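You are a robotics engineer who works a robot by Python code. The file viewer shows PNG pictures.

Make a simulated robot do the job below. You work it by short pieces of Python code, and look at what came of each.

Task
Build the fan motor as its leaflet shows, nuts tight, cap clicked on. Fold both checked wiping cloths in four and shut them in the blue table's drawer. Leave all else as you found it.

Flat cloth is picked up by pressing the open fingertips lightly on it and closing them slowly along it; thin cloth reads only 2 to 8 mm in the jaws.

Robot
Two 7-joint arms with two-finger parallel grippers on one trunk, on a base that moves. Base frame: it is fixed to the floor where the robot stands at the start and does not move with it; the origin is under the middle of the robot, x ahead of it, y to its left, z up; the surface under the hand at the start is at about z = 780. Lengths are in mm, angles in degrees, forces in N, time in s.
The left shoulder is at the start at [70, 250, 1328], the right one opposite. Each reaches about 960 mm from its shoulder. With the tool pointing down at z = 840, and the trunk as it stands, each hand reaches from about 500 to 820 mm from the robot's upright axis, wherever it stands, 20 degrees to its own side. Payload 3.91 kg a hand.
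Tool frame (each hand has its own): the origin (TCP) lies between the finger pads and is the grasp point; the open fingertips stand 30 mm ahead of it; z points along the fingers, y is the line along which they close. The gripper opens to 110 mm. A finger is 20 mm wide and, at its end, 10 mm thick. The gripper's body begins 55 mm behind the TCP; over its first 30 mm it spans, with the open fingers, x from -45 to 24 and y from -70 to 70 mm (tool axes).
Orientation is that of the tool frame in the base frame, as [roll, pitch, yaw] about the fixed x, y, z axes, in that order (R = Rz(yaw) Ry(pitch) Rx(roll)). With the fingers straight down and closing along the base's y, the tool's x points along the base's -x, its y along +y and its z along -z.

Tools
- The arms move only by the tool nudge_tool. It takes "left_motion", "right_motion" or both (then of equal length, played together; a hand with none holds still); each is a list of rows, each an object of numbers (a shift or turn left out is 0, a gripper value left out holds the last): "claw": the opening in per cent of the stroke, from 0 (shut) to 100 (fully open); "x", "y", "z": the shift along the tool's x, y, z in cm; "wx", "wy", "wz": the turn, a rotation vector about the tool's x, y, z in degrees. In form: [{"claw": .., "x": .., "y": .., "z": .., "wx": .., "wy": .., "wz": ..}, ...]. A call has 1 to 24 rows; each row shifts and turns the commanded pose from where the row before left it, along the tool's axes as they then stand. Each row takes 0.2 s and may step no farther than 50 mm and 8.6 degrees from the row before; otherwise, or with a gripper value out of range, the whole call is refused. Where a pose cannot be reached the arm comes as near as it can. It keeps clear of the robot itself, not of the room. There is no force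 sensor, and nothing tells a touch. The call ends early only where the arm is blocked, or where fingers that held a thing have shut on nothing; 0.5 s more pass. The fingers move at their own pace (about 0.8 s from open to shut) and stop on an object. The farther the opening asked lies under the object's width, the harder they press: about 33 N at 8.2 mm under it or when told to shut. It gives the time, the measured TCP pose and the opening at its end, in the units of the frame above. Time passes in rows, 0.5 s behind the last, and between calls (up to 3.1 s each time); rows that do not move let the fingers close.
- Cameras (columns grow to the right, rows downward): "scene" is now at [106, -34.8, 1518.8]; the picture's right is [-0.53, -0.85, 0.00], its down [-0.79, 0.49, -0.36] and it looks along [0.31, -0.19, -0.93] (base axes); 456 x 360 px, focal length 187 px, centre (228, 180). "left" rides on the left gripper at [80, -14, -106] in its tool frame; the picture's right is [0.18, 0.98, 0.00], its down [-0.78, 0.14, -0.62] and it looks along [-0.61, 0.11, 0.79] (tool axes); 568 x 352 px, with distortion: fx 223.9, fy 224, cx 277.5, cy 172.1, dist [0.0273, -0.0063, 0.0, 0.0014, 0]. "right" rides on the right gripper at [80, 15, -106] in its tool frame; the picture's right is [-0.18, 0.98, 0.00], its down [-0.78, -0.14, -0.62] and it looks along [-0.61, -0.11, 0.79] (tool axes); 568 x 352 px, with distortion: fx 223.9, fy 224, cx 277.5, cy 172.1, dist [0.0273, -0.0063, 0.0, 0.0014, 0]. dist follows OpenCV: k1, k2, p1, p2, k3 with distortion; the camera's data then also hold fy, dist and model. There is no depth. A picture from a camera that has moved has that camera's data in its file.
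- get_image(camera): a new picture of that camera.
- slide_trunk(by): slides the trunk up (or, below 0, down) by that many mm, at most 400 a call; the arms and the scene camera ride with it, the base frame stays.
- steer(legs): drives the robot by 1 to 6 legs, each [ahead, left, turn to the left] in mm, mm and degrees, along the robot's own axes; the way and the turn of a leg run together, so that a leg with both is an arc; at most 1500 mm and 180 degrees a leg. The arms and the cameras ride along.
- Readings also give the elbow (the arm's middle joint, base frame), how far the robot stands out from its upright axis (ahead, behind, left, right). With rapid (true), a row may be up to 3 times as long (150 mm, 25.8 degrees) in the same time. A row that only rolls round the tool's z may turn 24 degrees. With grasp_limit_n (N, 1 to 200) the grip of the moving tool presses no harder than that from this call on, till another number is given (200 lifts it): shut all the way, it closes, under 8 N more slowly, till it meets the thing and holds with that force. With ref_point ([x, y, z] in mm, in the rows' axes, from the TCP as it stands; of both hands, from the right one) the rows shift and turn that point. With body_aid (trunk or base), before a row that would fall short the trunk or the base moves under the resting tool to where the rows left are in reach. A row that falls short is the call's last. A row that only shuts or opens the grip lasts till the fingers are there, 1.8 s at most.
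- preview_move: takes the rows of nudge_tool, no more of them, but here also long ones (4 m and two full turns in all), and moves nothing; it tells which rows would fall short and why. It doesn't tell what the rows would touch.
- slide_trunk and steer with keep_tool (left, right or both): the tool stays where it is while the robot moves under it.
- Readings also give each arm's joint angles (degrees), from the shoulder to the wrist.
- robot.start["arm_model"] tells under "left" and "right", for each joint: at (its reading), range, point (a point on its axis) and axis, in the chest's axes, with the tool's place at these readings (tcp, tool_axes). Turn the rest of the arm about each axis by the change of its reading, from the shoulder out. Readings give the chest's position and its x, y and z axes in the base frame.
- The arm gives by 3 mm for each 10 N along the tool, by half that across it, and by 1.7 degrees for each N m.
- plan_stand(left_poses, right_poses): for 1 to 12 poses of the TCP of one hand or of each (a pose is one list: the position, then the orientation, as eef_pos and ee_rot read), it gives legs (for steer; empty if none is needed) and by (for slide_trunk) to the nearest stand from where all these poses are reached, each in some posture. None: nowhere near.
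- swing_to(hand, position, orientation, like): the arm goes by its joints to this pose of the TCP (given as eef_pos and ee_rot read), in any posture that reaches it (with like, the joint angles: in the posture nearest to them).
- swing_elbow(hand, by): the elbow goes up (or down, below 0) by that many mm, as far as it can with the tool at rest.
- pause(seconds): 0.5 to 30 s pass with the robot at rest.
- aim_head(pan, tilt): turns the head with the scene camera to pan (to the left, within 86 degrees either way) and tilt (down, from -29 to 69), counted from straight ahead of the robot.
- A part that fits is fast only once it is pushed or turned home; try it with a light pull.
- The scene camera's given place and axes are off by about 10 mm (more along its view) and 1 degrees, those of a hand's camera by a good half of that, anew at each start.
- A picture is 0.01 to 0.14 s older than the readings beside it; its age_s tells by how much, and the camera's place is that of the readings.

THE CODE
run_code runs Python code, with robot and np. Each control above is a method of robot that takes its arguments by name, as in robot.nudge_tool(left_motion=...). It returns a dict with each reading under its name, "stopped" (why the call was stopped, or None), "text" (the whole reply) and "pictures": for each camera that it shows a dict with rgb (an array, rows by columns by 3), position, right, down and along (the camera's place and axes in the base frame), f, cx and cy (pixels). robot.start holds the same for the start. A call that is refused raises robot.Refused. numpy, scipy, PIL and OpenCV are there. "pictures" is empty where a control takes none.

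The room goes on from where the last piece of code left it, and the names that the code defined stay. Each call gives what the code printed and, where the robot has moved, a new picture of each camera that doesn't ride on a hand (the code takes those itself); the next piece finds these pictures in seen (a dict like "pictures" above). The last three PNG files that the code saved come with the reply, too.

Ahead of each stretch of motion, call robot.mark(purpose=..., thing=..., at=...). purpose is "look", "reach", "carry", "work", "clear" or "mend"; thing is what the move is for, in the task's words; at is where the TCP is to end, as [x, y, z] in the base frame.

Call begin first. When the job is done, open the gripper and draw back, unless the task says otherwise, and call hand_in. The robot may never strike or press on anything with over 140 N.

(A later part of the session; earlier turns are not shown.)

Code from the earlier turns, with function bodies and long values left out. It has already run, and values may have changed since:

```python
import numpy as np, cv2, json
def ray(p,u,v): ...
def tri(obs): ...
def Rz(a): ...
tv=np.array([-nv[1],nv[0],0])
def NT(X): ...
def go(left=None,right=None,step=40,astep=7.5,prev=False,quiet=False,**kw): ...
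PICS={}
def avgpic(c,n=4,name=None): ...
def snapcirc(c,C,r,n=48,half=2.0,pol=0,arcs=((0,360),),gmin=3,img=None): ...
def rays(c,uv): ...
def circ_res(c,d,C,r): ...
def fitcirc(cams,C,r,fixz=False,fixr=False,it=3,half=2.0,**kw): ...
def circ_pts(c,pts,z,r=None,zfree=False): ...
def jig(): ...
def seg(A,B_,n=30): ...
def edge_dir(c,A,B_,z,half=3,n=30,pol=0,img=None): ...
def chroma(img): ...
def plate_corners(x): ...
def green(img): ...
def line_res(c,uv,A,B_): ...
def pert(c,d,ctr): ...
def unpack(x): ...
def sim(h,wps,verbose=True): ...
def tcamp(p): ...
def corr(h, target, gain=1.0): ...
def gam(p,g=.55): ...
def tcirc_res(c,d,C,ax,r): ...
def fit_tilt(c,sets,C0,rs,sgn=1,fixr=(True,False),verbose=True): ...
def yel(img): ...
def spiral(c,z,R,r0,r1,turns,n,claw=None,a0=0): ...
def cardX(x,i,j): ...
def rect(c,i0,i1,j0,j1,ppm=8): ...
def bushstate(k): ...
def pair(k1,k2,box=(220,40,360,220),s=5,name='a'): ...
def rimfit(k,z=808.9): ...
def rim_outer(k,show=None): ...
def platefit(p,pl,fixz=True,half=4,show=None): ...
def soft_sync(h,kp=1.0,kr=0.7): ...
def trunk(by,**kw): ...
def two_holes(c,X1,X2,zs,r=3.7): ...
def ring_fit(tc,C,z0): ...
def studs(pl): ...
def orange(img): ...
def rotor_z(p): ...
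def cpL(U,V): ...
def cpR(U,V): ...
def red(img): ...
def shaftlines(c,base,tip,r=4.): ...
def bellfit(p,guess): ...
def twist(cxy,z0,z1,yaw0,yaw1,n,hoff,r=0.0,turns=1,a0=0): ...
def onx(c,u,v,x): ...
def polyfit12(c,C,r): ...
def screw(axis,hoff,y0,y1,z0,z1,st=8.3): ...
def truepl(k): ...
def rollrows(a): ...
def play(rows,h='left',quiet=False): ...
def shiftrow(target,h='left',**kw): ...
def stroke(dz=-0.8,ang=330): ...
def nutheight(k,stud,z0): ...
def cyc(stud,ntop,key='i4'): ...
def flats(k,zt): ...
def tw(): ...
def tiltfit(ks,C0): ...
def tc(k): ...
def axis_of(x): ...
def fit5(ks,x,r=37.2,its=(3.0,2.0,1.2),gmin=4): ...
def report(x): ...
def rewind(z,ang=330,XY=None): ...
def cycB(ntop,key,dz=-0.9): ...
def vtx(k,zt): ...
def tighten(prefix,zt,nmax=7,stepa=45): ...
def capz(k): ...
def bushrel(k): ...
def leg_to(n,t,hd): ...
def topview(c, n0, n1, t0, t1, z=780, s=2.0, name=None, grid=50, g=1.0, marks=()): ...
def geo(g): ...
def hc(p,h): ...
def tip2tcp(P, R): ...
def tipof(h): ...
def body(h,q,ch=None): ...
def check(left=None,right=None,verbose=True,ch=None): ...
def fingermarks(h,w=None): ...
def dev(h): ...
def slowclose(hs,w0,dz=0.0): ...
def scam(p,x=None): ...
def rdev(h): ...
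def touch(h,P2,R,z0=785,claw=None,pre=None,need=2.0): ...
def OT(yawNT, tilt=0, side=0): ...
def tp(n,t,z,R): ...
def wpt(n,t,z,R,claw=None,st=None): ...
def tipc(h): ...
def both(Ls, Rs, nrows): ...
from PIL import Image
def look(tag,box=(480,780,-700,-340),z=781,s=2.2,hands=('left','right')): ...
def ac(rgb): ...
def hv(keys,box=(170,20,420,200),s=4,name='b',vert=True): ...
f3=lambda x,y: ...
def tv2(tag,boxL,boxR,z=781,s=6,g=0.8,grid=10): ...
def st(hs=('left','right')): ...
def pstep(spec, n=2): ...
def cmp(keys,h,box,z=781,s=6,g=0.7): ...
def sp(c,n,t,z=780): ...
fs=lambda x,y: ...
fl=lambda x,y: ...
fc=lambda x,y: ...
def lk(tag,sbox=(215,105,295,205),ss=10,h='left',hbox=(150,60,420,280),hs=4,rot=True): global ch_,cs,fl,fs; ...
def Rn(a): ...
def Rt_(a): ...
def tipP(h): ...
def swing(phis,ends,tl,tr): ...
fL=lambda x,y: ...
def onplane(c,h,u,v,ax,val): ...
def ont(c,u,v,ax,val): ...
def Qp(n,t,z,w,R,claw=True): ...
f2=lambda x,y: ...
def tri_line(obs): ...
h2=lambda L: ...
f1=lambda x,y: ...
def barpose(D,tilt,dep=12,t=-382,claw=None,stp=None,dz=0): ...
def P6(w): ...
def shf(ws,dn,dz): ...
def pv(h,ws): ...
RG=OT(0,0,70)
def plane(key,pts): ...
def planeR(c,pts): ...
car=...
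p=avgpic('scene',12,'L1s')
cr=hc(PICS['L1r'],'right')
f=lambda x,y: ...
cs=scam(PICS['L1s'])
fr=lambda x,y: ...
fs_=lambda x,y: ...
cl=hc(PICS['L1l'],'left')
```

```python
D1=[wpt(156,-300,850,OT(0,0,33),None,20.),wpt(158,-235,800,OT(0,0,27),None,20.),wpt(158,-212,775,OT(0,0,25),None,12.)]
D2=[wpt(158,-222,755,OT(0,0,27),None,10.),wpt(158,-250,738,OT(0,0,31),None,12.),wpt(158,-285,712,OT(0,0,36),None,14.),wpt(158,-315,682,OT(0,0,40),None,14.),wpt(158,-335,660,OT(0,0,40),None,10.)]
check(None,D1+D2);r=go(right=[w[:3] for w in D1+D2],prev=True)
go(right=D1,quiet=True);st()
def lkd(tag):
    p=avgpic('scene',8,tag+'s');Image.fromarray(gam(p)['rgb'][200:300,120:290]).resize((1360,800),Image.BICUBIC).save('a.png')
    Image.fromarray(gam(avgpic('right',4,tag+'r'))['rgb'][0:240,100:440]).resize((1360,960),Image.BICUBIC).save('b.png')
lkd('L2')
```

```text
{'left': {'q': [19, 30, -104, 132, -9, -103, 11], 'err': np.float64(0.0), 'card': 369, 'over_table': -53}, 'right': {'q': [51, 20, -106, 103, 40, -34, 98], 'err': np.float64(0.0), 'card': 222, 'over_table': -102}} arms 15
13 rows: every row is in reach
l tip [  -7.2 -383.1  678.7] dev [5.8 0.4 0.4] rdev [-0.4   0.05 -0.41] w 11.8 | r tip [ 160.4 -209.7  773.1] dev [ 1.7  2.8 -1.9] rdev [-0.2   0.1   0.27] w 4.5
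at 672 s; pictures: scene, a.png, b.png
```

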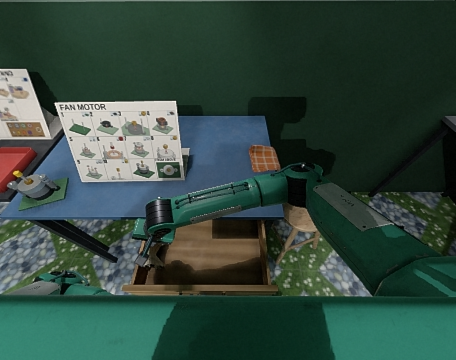

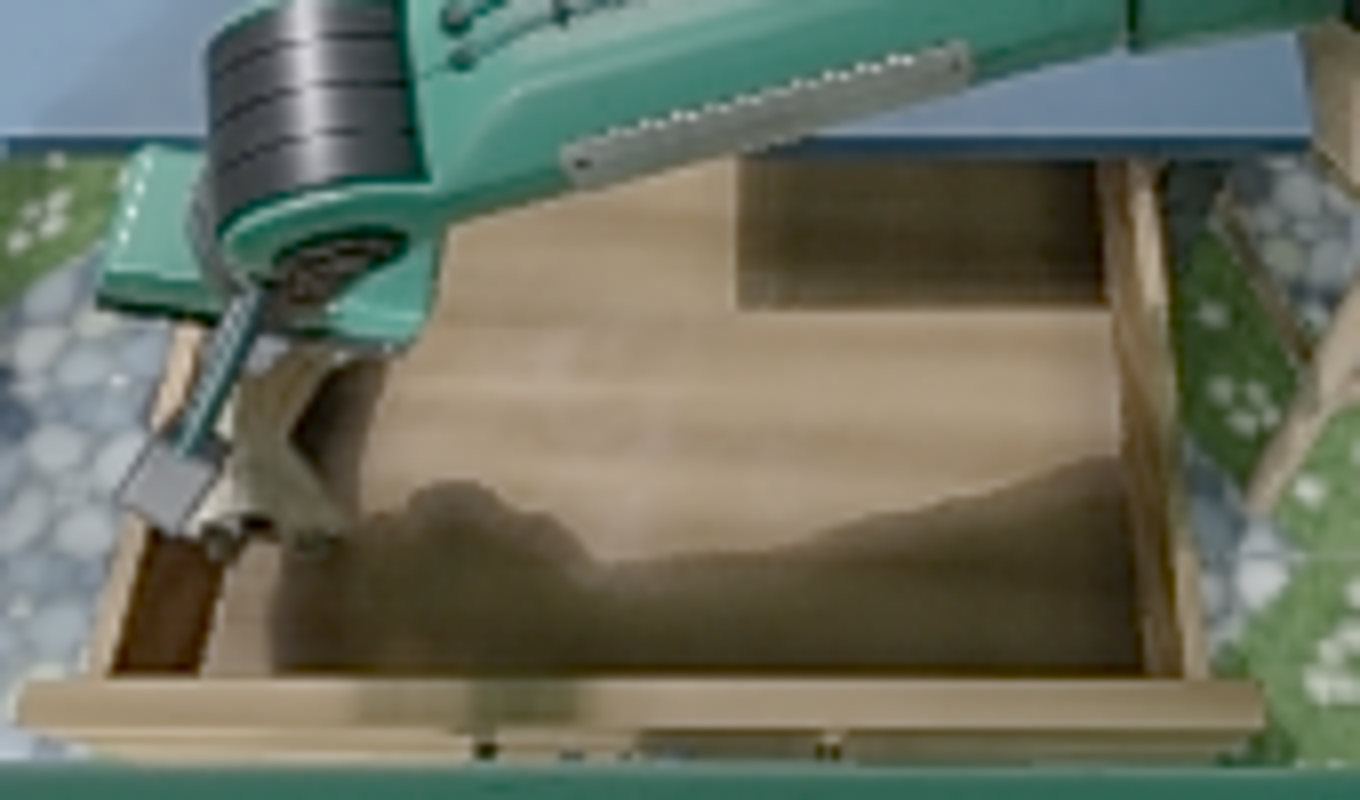

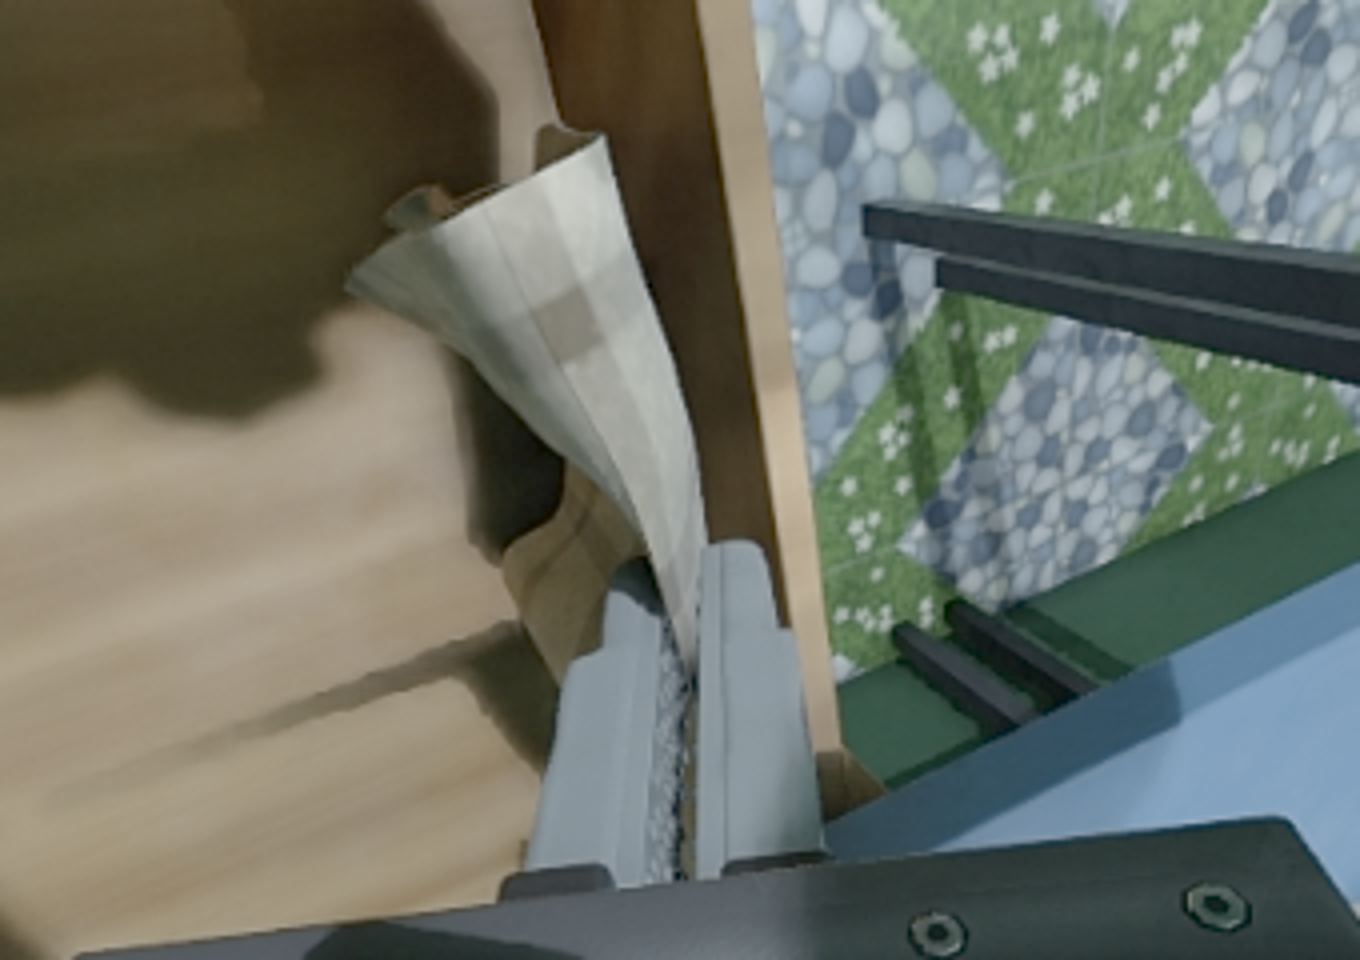

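```python
c2=hc(PICS['L2r'],'right');g2=lambda x,y:(100+x/4-.5,y/4-.5)
# lines along n: intersect in the (t,z) plane
def tz(cA,pa,cB,pb):
    out=[]
    for c,p in((cA,pa),(cB,pb)):
        o=np.array([c['position']@tv,c['position'][2]]);d=ray(c,*p);out.append((o,np.array([d@tv,d[2]])))
    s=np.linalg.solve(np.array([out[0][1],-out[1][1]]).T,out[1][0]-out[0][0]);return (out[0][0]+s[0]*out[0][1]).round(1)
print('floor edge',tz(cr,fr(608,2),c2,g2(530,2)),tz(cr,fr(630,150),c2,g2(556,118)))
print('wall inner top',tz(cr,fr(852,2),c2,g2(697,2)),tz(cr,fr(880,350),c2,g2(745,350)))
print('with scene',tz(scam(PICS['L2s']),(120+203/8-.5,200+665/8-.5),c2,g2(530,2)),tz(scam(PICS['L2s']),(120+203/8-.5,200+665/8-.5),cr,fr(608,2)))
print('shadow corner',tri([(cr,*fr(665,487)),(c2,*g2(520,620))]) if 0 else '')
for z in(636,645,655): print(z,ont(c2,*g2(503,555),2,z),ont(c2,*g2(385,222),2,z),ont(c2,*g2(540,130),2,z))
```

```text
floor edge [-176.4  643.5] [-176.1  640.8]
wall inner top [-176.   736.6] [-176.7  736.7]
with scene [-201.8  731. ] [-156.1  615.4]
shadow corner 
636 [ 206.1 -226.3  636. ] [ 109.2 -225.2  636. ] [  98.5 -179.7  636. ]
645 [ 201.8 -227.2  645. ] [ 108.1 -226.1  645. ] [  97.7 -182.1  645. ]
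655 [ 197.  -228.1  655. ] [ 106.8 -227.1  655. ] [  96.9 -184.8  655. ]
at 672 s; pictures: none, as the robot has not moved
```

```python
D2=[wpt(160,-218,759,OT(0,0,22),None,9.),wpt(162,-242,752,OT(0,0,20),None,12.),wpt(163,-272,742,OT(0,0,22),None,15.),wpt(163,-300,724,OT(0,0,27),None,15.)]
D3=[wpt(163,-330,697,OT(0,0,34),None,14.),wpt(163,-350,670,OT(0,0,39),None,12.),wpt(163,-356,660,OT(0,0,40),None,8.)]
check(None,D2+D3)
go(right=D2,quiet=True);st();lkd('L3')
```

```text
{'left': {'q': [19, 30, -104, 132, -9, -103, 11], 'err': np.float64(0.0), 'card': 369, 'over_table': -53}, 'right': {'q': [52, 23, -106, 105, 41, -33, 97], 'err': np.float64(0.0), 'card': 219, 'over_table': -102}} arms 23
l tip [  -7.4 -383.2  678.7] dev [5.6 0.4 0.4] rdev [-0.4  -0.14 -0.48] w 11.8 | r tip [ 164.6 -298.3  723. ] dev [ 1.1  2.3 -0.9] rdev [0.4  0.22 0.  ] w 4.5
at 675 s; pictures: scene, a.png, b.png
```

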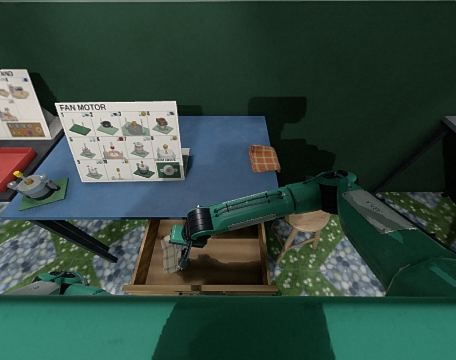

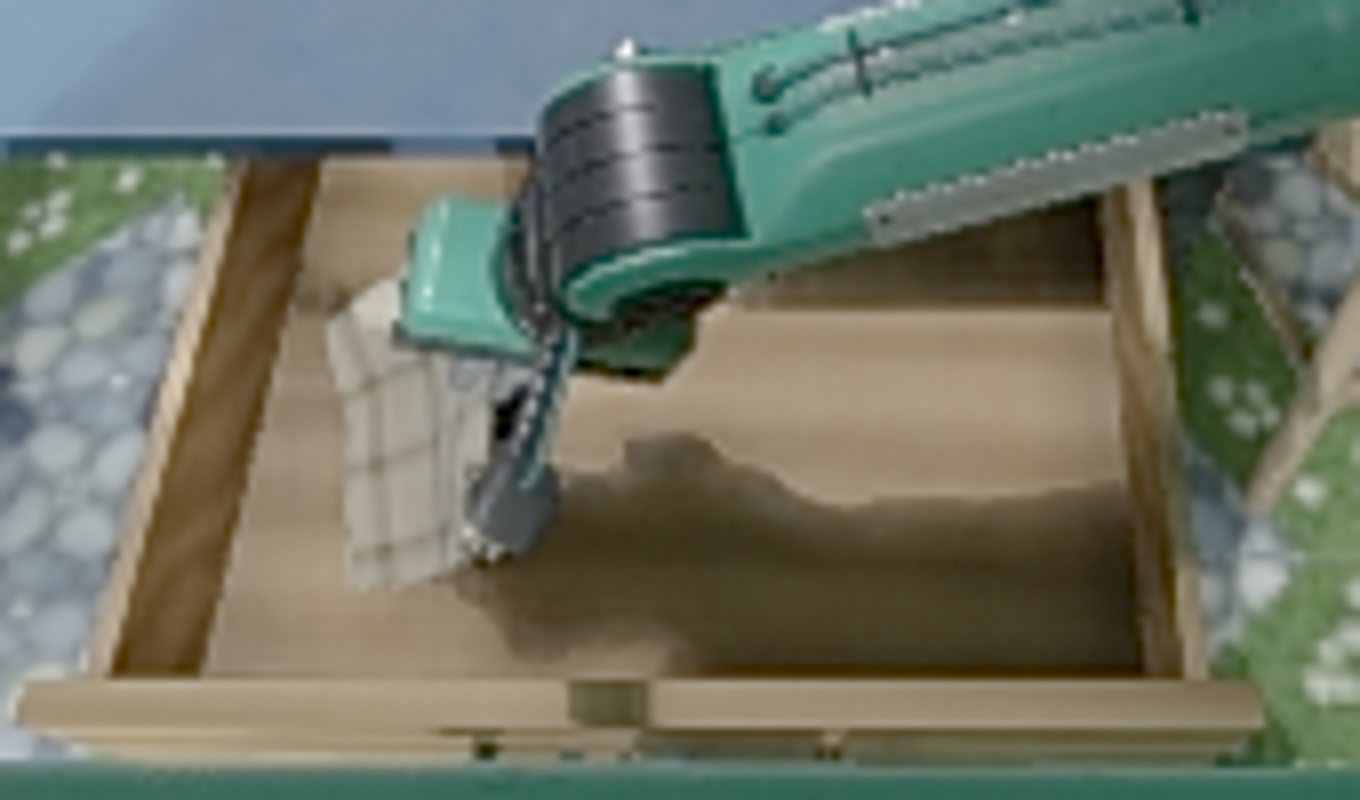

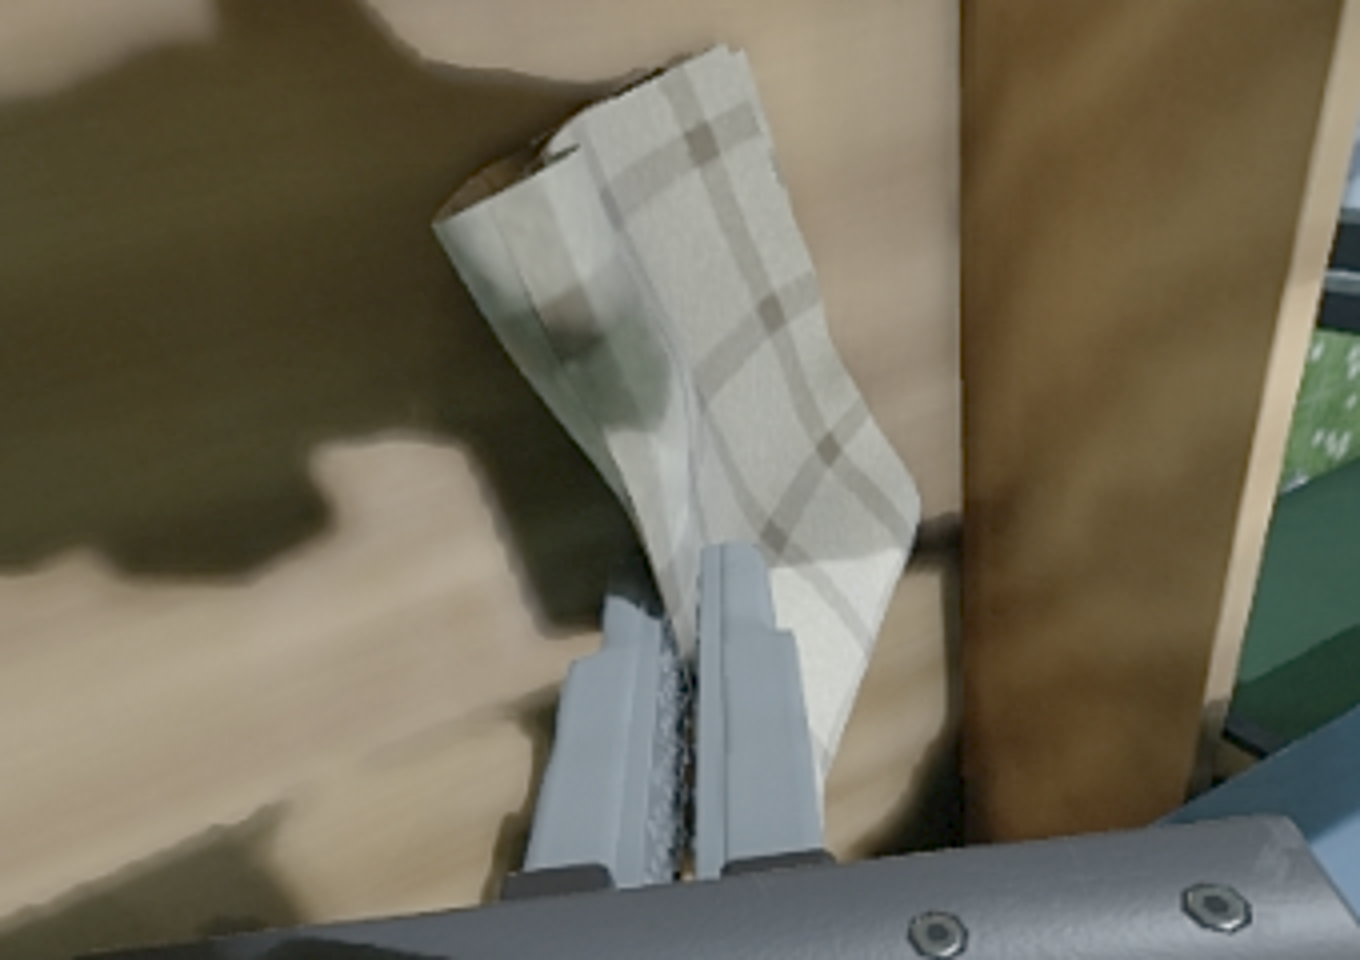

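```python
c3=hc(PICS['L3r'],'right')
print([ont(c3,*g2(*q),2,z) for q,z in(((722,45),643),((745,50),646),((820,300),648),((920,510),660))])
D3=[wpt(163,-324,697,OT(0,0,35),None,14.),wpt(163,-343,671,OT(0,0,41),None,12.),wpt(163,-349,660,OT(0,0,42),None,8.)]
check(None,D3)
go(right=D3,quiet=True);st();lkd('L4')
```

```text
[array([  91.6, -238.5,  643. ]), array([  93.2, -234.8,  646. ]), array([ 146.5, -223.4,  648. ]), array([ 207.8, -204.1,  660. ])]
{'left': {'q': [19, 30, -104, 132, -9, -103, 11], 'err': np.float64(0.0), 'card': 369, 'over_table': -53}, 'right': {'q': [51, 23, -106, 104, 41, -31, 96], 'err': np.float64(0.0), 'card': 219, 'over_table': -105}} arms 22
l tip [  -7.5 -383.1  678.7] dev [5.5 0.4 0.4] rdev [-0.4  -0.14 -0.48] w 11.8 | r tip [ 164.9 -347.8  659.5] dev [ 1.5  1.7 -0.5] rdev [-0.   -0.01 -0.28] w 4.5
at 677 s; pictures: scene, a.png, b.png
```

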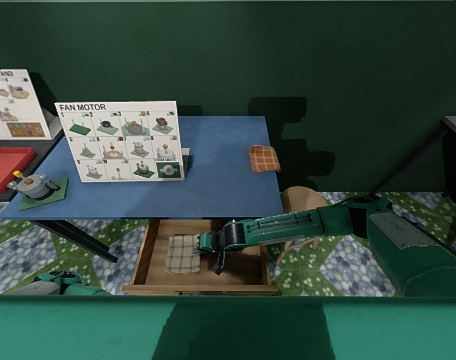

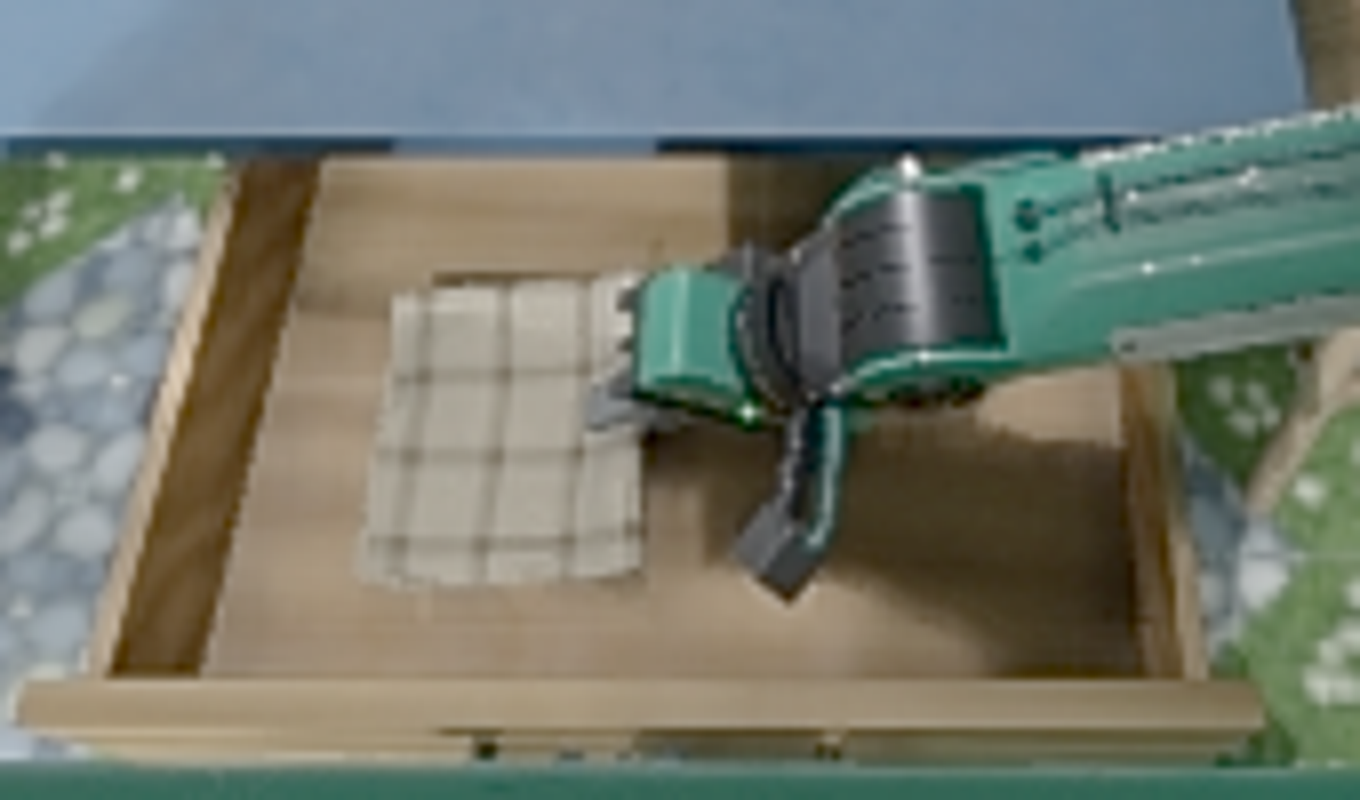

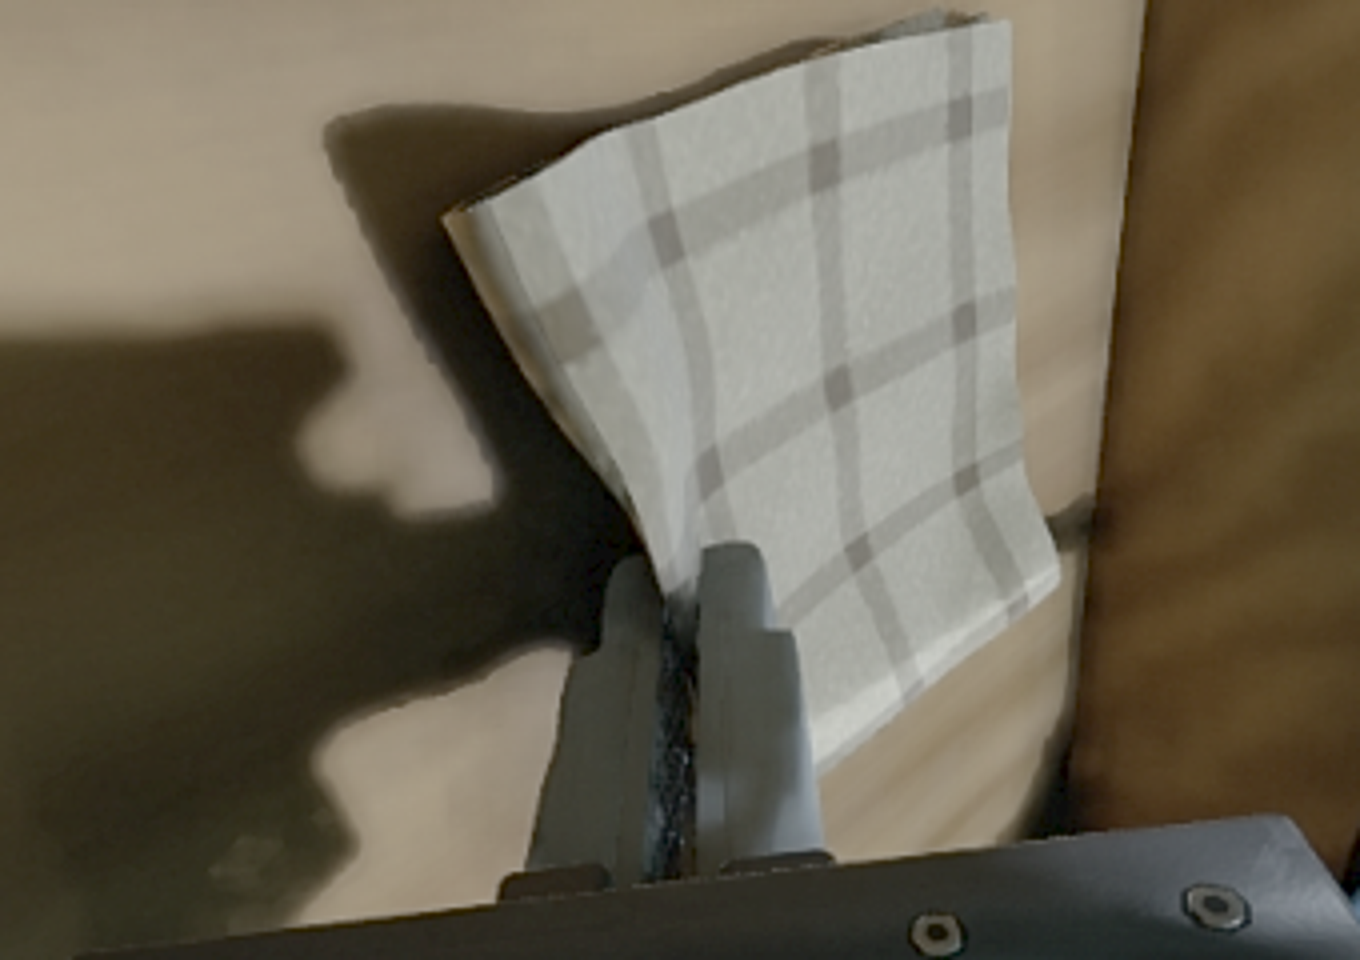

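```python
R42=OT(0,0,42)
Rel=[wpt(163,-349.5,660.5,R42,15.),wpt(163,-350,661,R42,15.),wpt(163,-372,668,R42,None,9.),wpt(163,-402,705,R42,None,18.)]
To=[wpt(172,-470,810,OT(0,0,45),30.),wpt(300,-620,868,OT(0,0,55),46.),wpt(470,-738,848,OT(0,0,68),50.),wpt(540,-740,778,RG,50.,30.)]
check(None,Rel+To);r=go(right=[w[:3] for w in Rel+To],prev=True)
robot.mark(purpose='clear',thing='beige checked cloth',at=Rel[-1][0].tolist())
go(right=Rel,quiet=True);st(['right']);lkd('L5')
```

```text
{'left': {'q': [19, 30, -104, 132, -9, -103, 11], 'err': np.float64(0.0), 'card': 369, 'over_table': -53}, 'right': {'q': [62, 21, -78, 6, 151, -94, -29], 'err': np.float64(4.9), 'card': 232, 'over_table': -105}} arms 30
24 rows: right hand would fall short: row 24 (row 24: the arm is stretched; short by 7.0 mm and 0.0 degrees; the last pose is in reach with the trunk moved by -50.0 mm; with body_aid the robot looks for a place from which the rows are in reach)
r tip [ 165.4 -400.9  704.3] dev [ 2.   1.7 -0.7] rdev [-0.   -0.01 -0.14] w 14.5
at 679 s; pictures: scene, a.png, b.png
```

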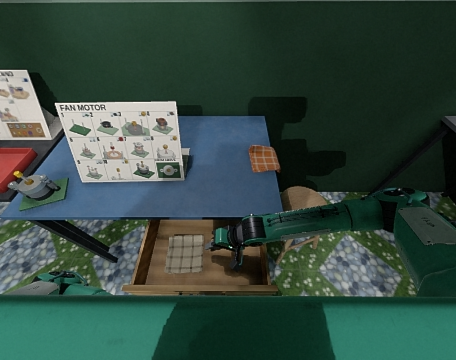

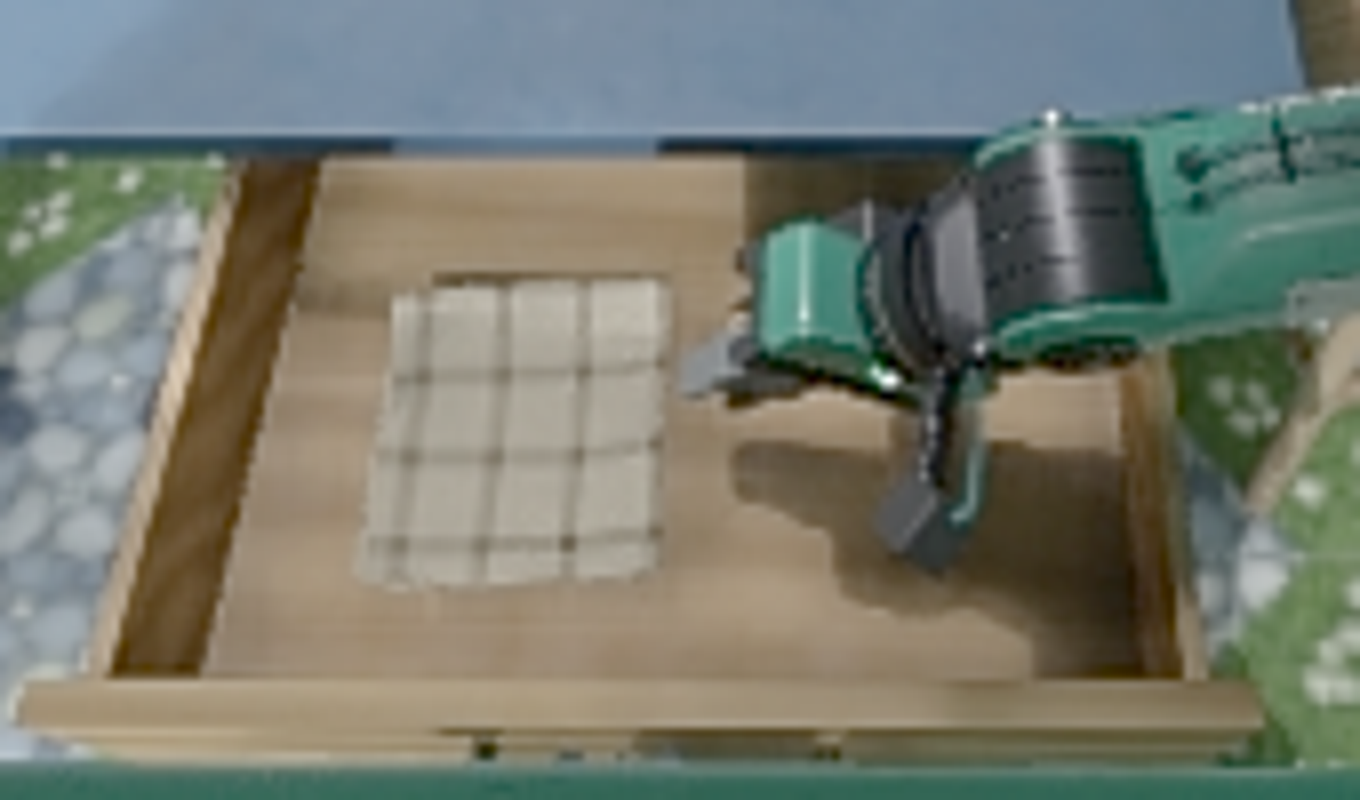

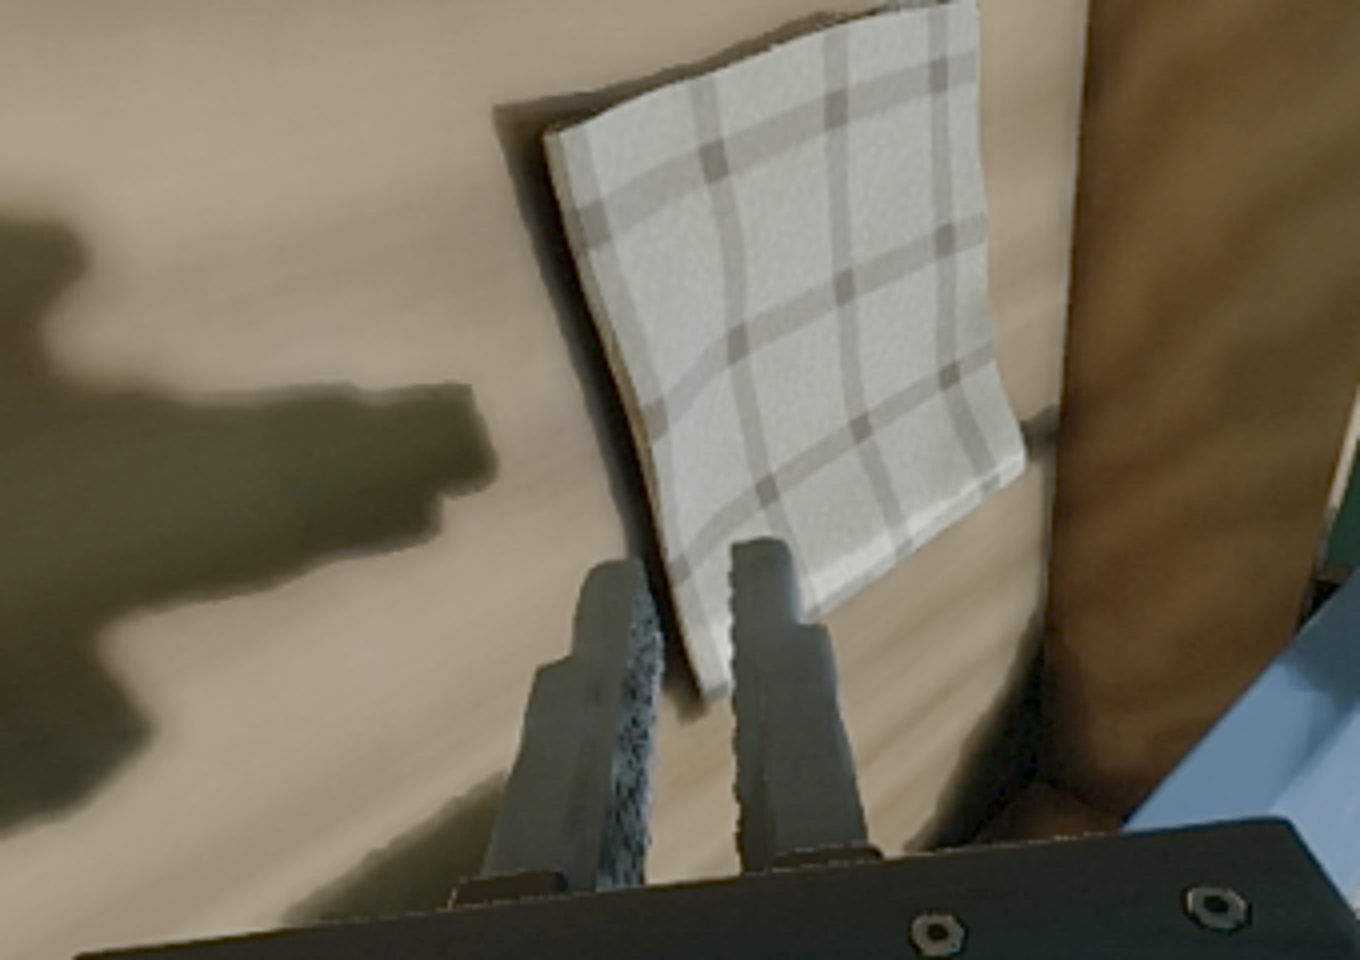

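```python
RO=Rz(-9)@RG
To=[wpt(172,-470,810,OT(0,0,45),30.),wpt(300,-620,868,Rz(-3)@OT(0,0,55),50.),wpt(470,-736,848,Rz(-8)@OT(0,0,68),54.),wpt(534,-732,776,RO,54.,30.)]
check(None,To);r=go(right=[w[:3] for w in To],prev=True)
if 'every row' in r['text']:
    robot.mark(purpose='reach',thing='orange checked cloth (folded)',at=tp(541,-682,786,RO).tolist())
    go(right=To,quiet=True);st();look('M0',box=(380,700,-820,-500),s=3,hands=('right',))
```

```text
{'left': {'q': [19, 30, -104, 132, -9, -103, 11], 'err': np.float64(0.0), 'card': 369, 'over_table': -53}, 'right': {'q': [57, 35, -76, 37, 153, -73, -21], 'err': np.float64(0.1), 'card': 270, 'over_table': -45}} arms 87
19 rows: every row is in reach
l tip [  -8.  -383.1  678.7] dev [5.  0.2 0.4] rdev [-0.4  -0.04 -0.45] w 11.8 | r tip [ 536.5 -730.9  774.8] dev [ 2.2  1.7 -1.3] rdev [-0.1   0.23  0.34] w 54.5
at 684 s; pictures: scene, a.png, b.png
```

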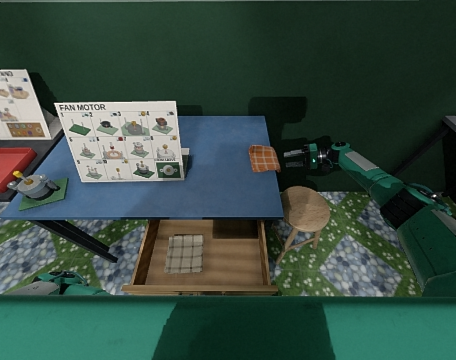

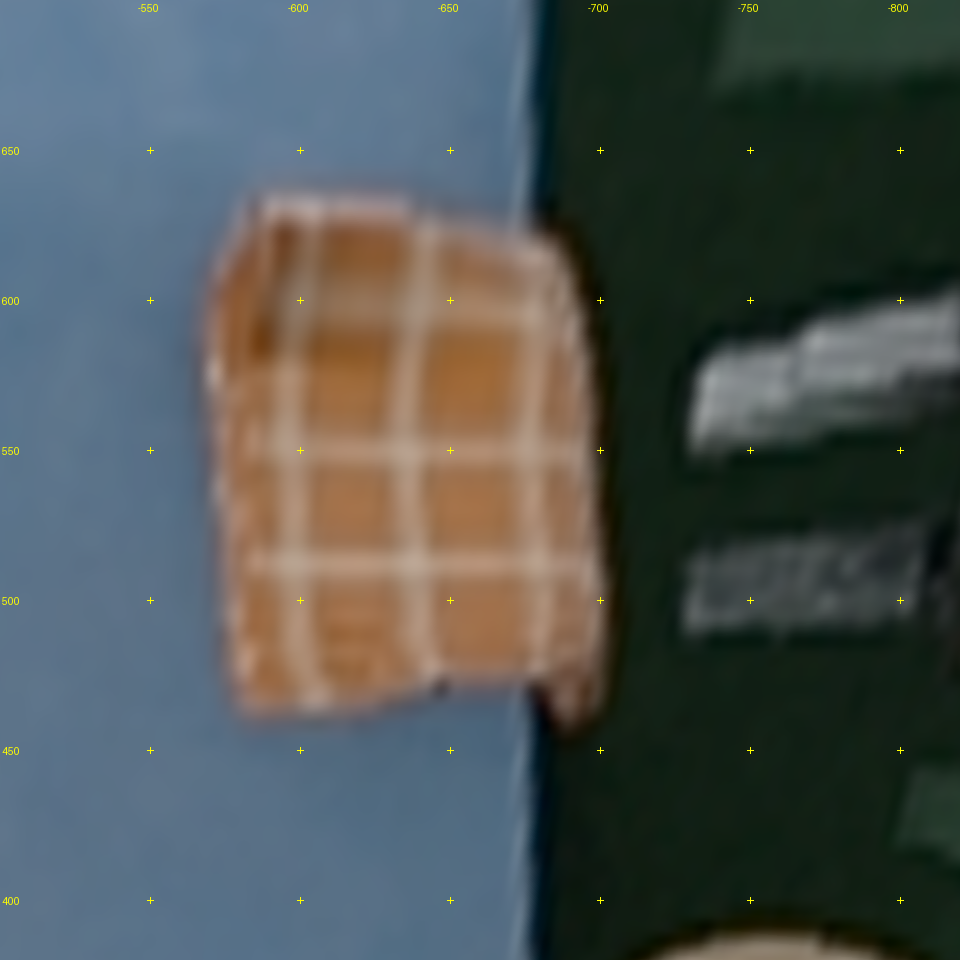

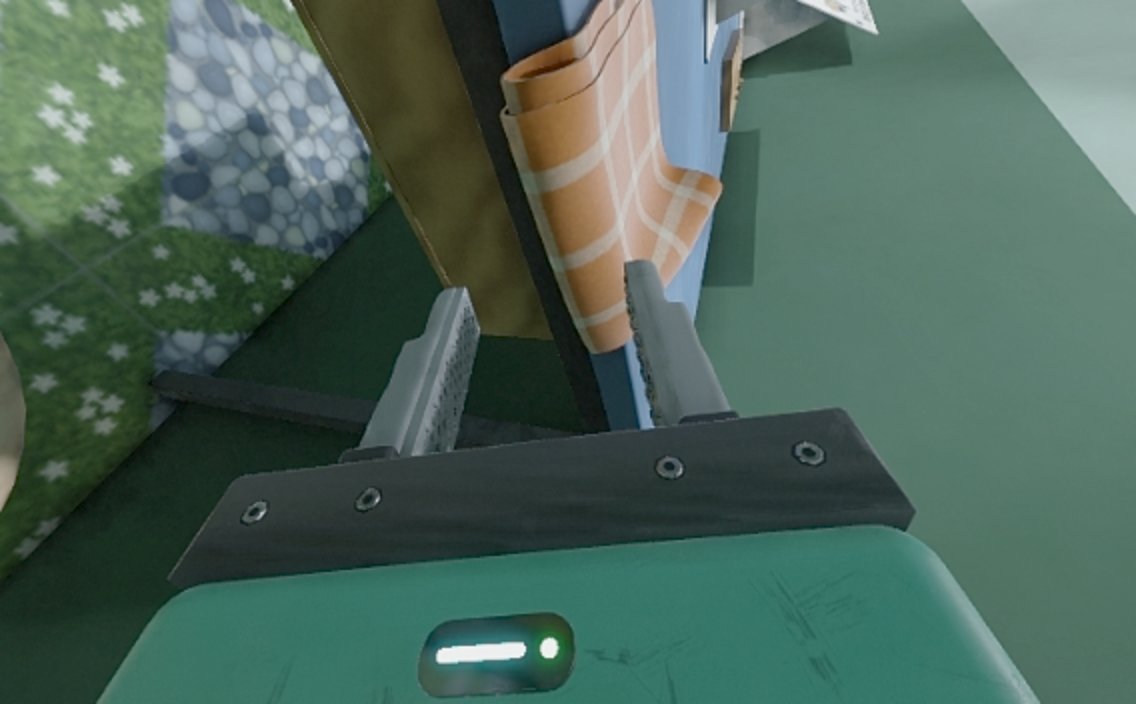

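```python
cm=hc(PICS['M0r'],'right');print(NT(cm['position']))
for q in((500,80),(501,118),(528,205),(558,280),(588,349)):
    print(q,[ont(cm,*f(*q),1,t_) for t_ in(-692,-700)])
print('slab bottom',[ont(cm,*f(*q),1,-677) for q in((493,2),(507,60),(592,360),(608,428))])
print('slab top',[ont(cm,*f(*q),1,-677) for q in((558,2),(626,360),(637,425))])
hv(['M0r'],box=(230,0,380,220),s=5)
```

```text
[ 434.8 -839.1  838.5]
(500, 80) [array([ 477. , -692. ,  760.2]), array([ 474.8, -700. ,  764.4])]
(501, 118) [array([ 488.6, -692. ,  756.4]), array([ 485.7, -700. ,  760.9])]
(528, 205) [array([ 522.4, -692. ,  756.7]), array([ 517.6, -700. ,  761.2])]
(558, 280) [array([ 561.3, -692. ,  760.4]), array([ 554.4, -700. ,  764.6])]
(588, 349) [array([ 608.6, -692. ,  766.2]), array([ 599.1, -700. ,  770.2])]
slab bottom [array([ 459.5, -677. ,  757.5]), array([ 475.7, -677. ,  757. ]), array([ 636.2, -677. ,  759.6]), array([ 712.3, -677. ,  758.1])]
slab top [array([ 463.1, -677. ,  779.1]), array([ 633.2, -677. ,  780.6]), array([ 702.4, -677. ,  780.1])]
at 684 s; pictures: b.png
```

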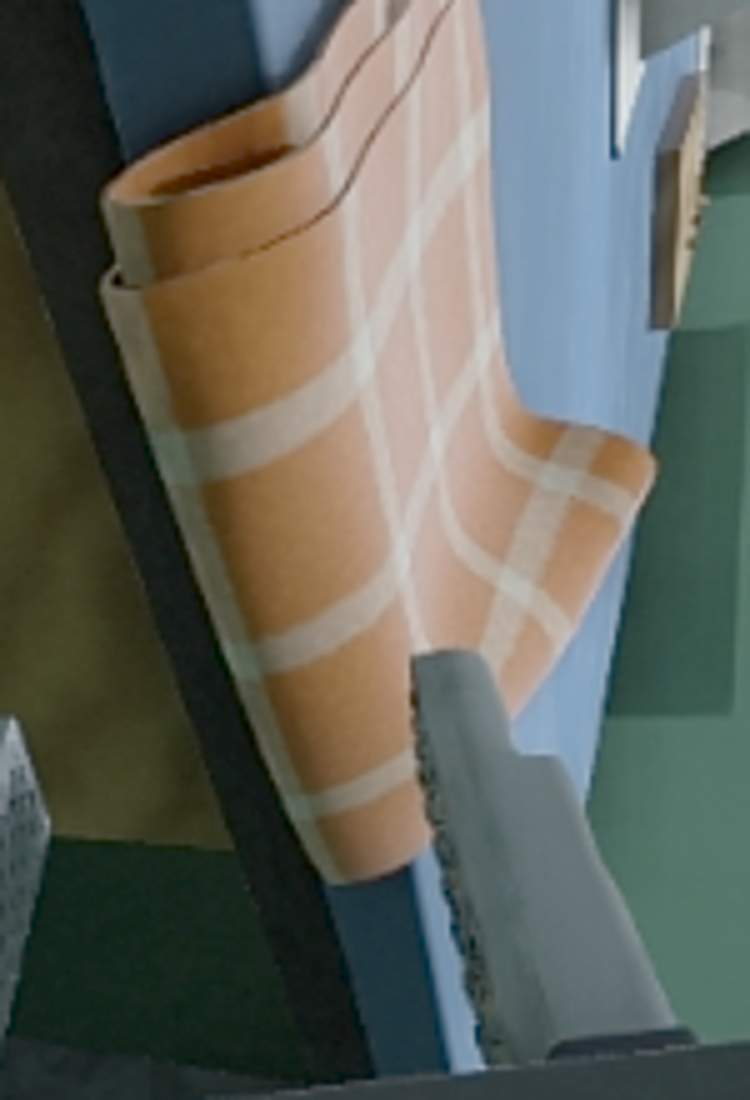

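```python
_,Rs=both([],[Qp(539,-706,746,56,RO),Qp(542,-683.5,746,56,RO),Qp(542,-683.5,766,50,RO),Qp(542,-683.5,778,42,RO)],[2,2,2,2])
r=go(right=[w[:3] for w in Rs],prev=True)
if 'every row' in r['text']:
    go(right=Rs,quiet=True);st(['right'])
    avgpic('right',3,'M1r');hv(['M1r'],box=(200,0,400,230),s=5)
```

```text
8 rows: every row is in reach
r tip [ 545.3 -674.1  796.9] dev [ 1.7  2.8 -0.9] rdev [-0.2   0.32 -0.01] w 42.5
at 686 s; pictures: scene, b.png
```

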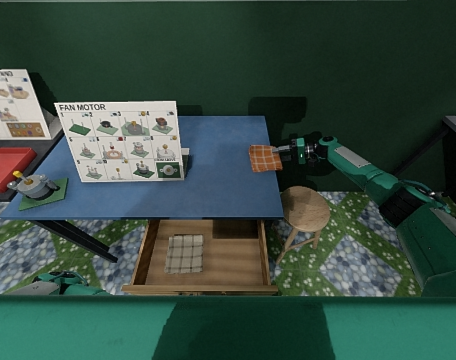

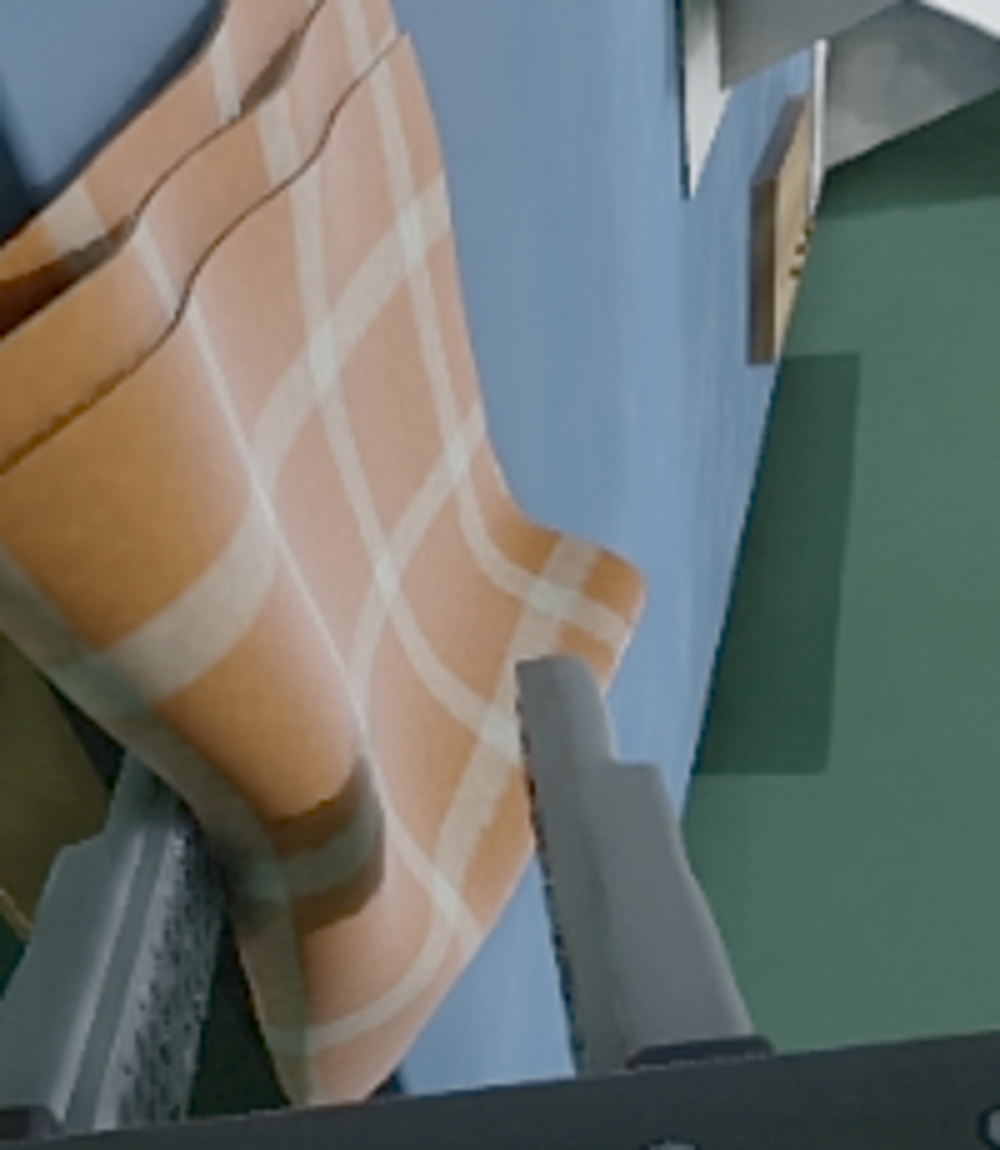

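```python
q=Qp(542,-681.5,787,8,RO,claw=False)
_,Rs=both([],[Qp(542,-683,784,30,RO),Qp(542,-681.5,787,18,RO),(*q[:4],0.),(*q[:4],0.)],[1,1,1,1])
go(right=Rs,quiet=True);st(['right'])
avgpic('right',3,'M2r');hv(['M2r'],box=(150,0,400,230),s=5)
p=avgpic('scene',8,'M2s');topview(scam(p),380,700,-820,-500,783,3,'a',g=0.7)
```

```text
r tip [ 544.5 -678.3  790. ] dev [ 1.9  2.4 -0.7] rdev [0.2  0.35 0.08] w 4.5
at 688 s; pictures: scene, b.png, a.png
```

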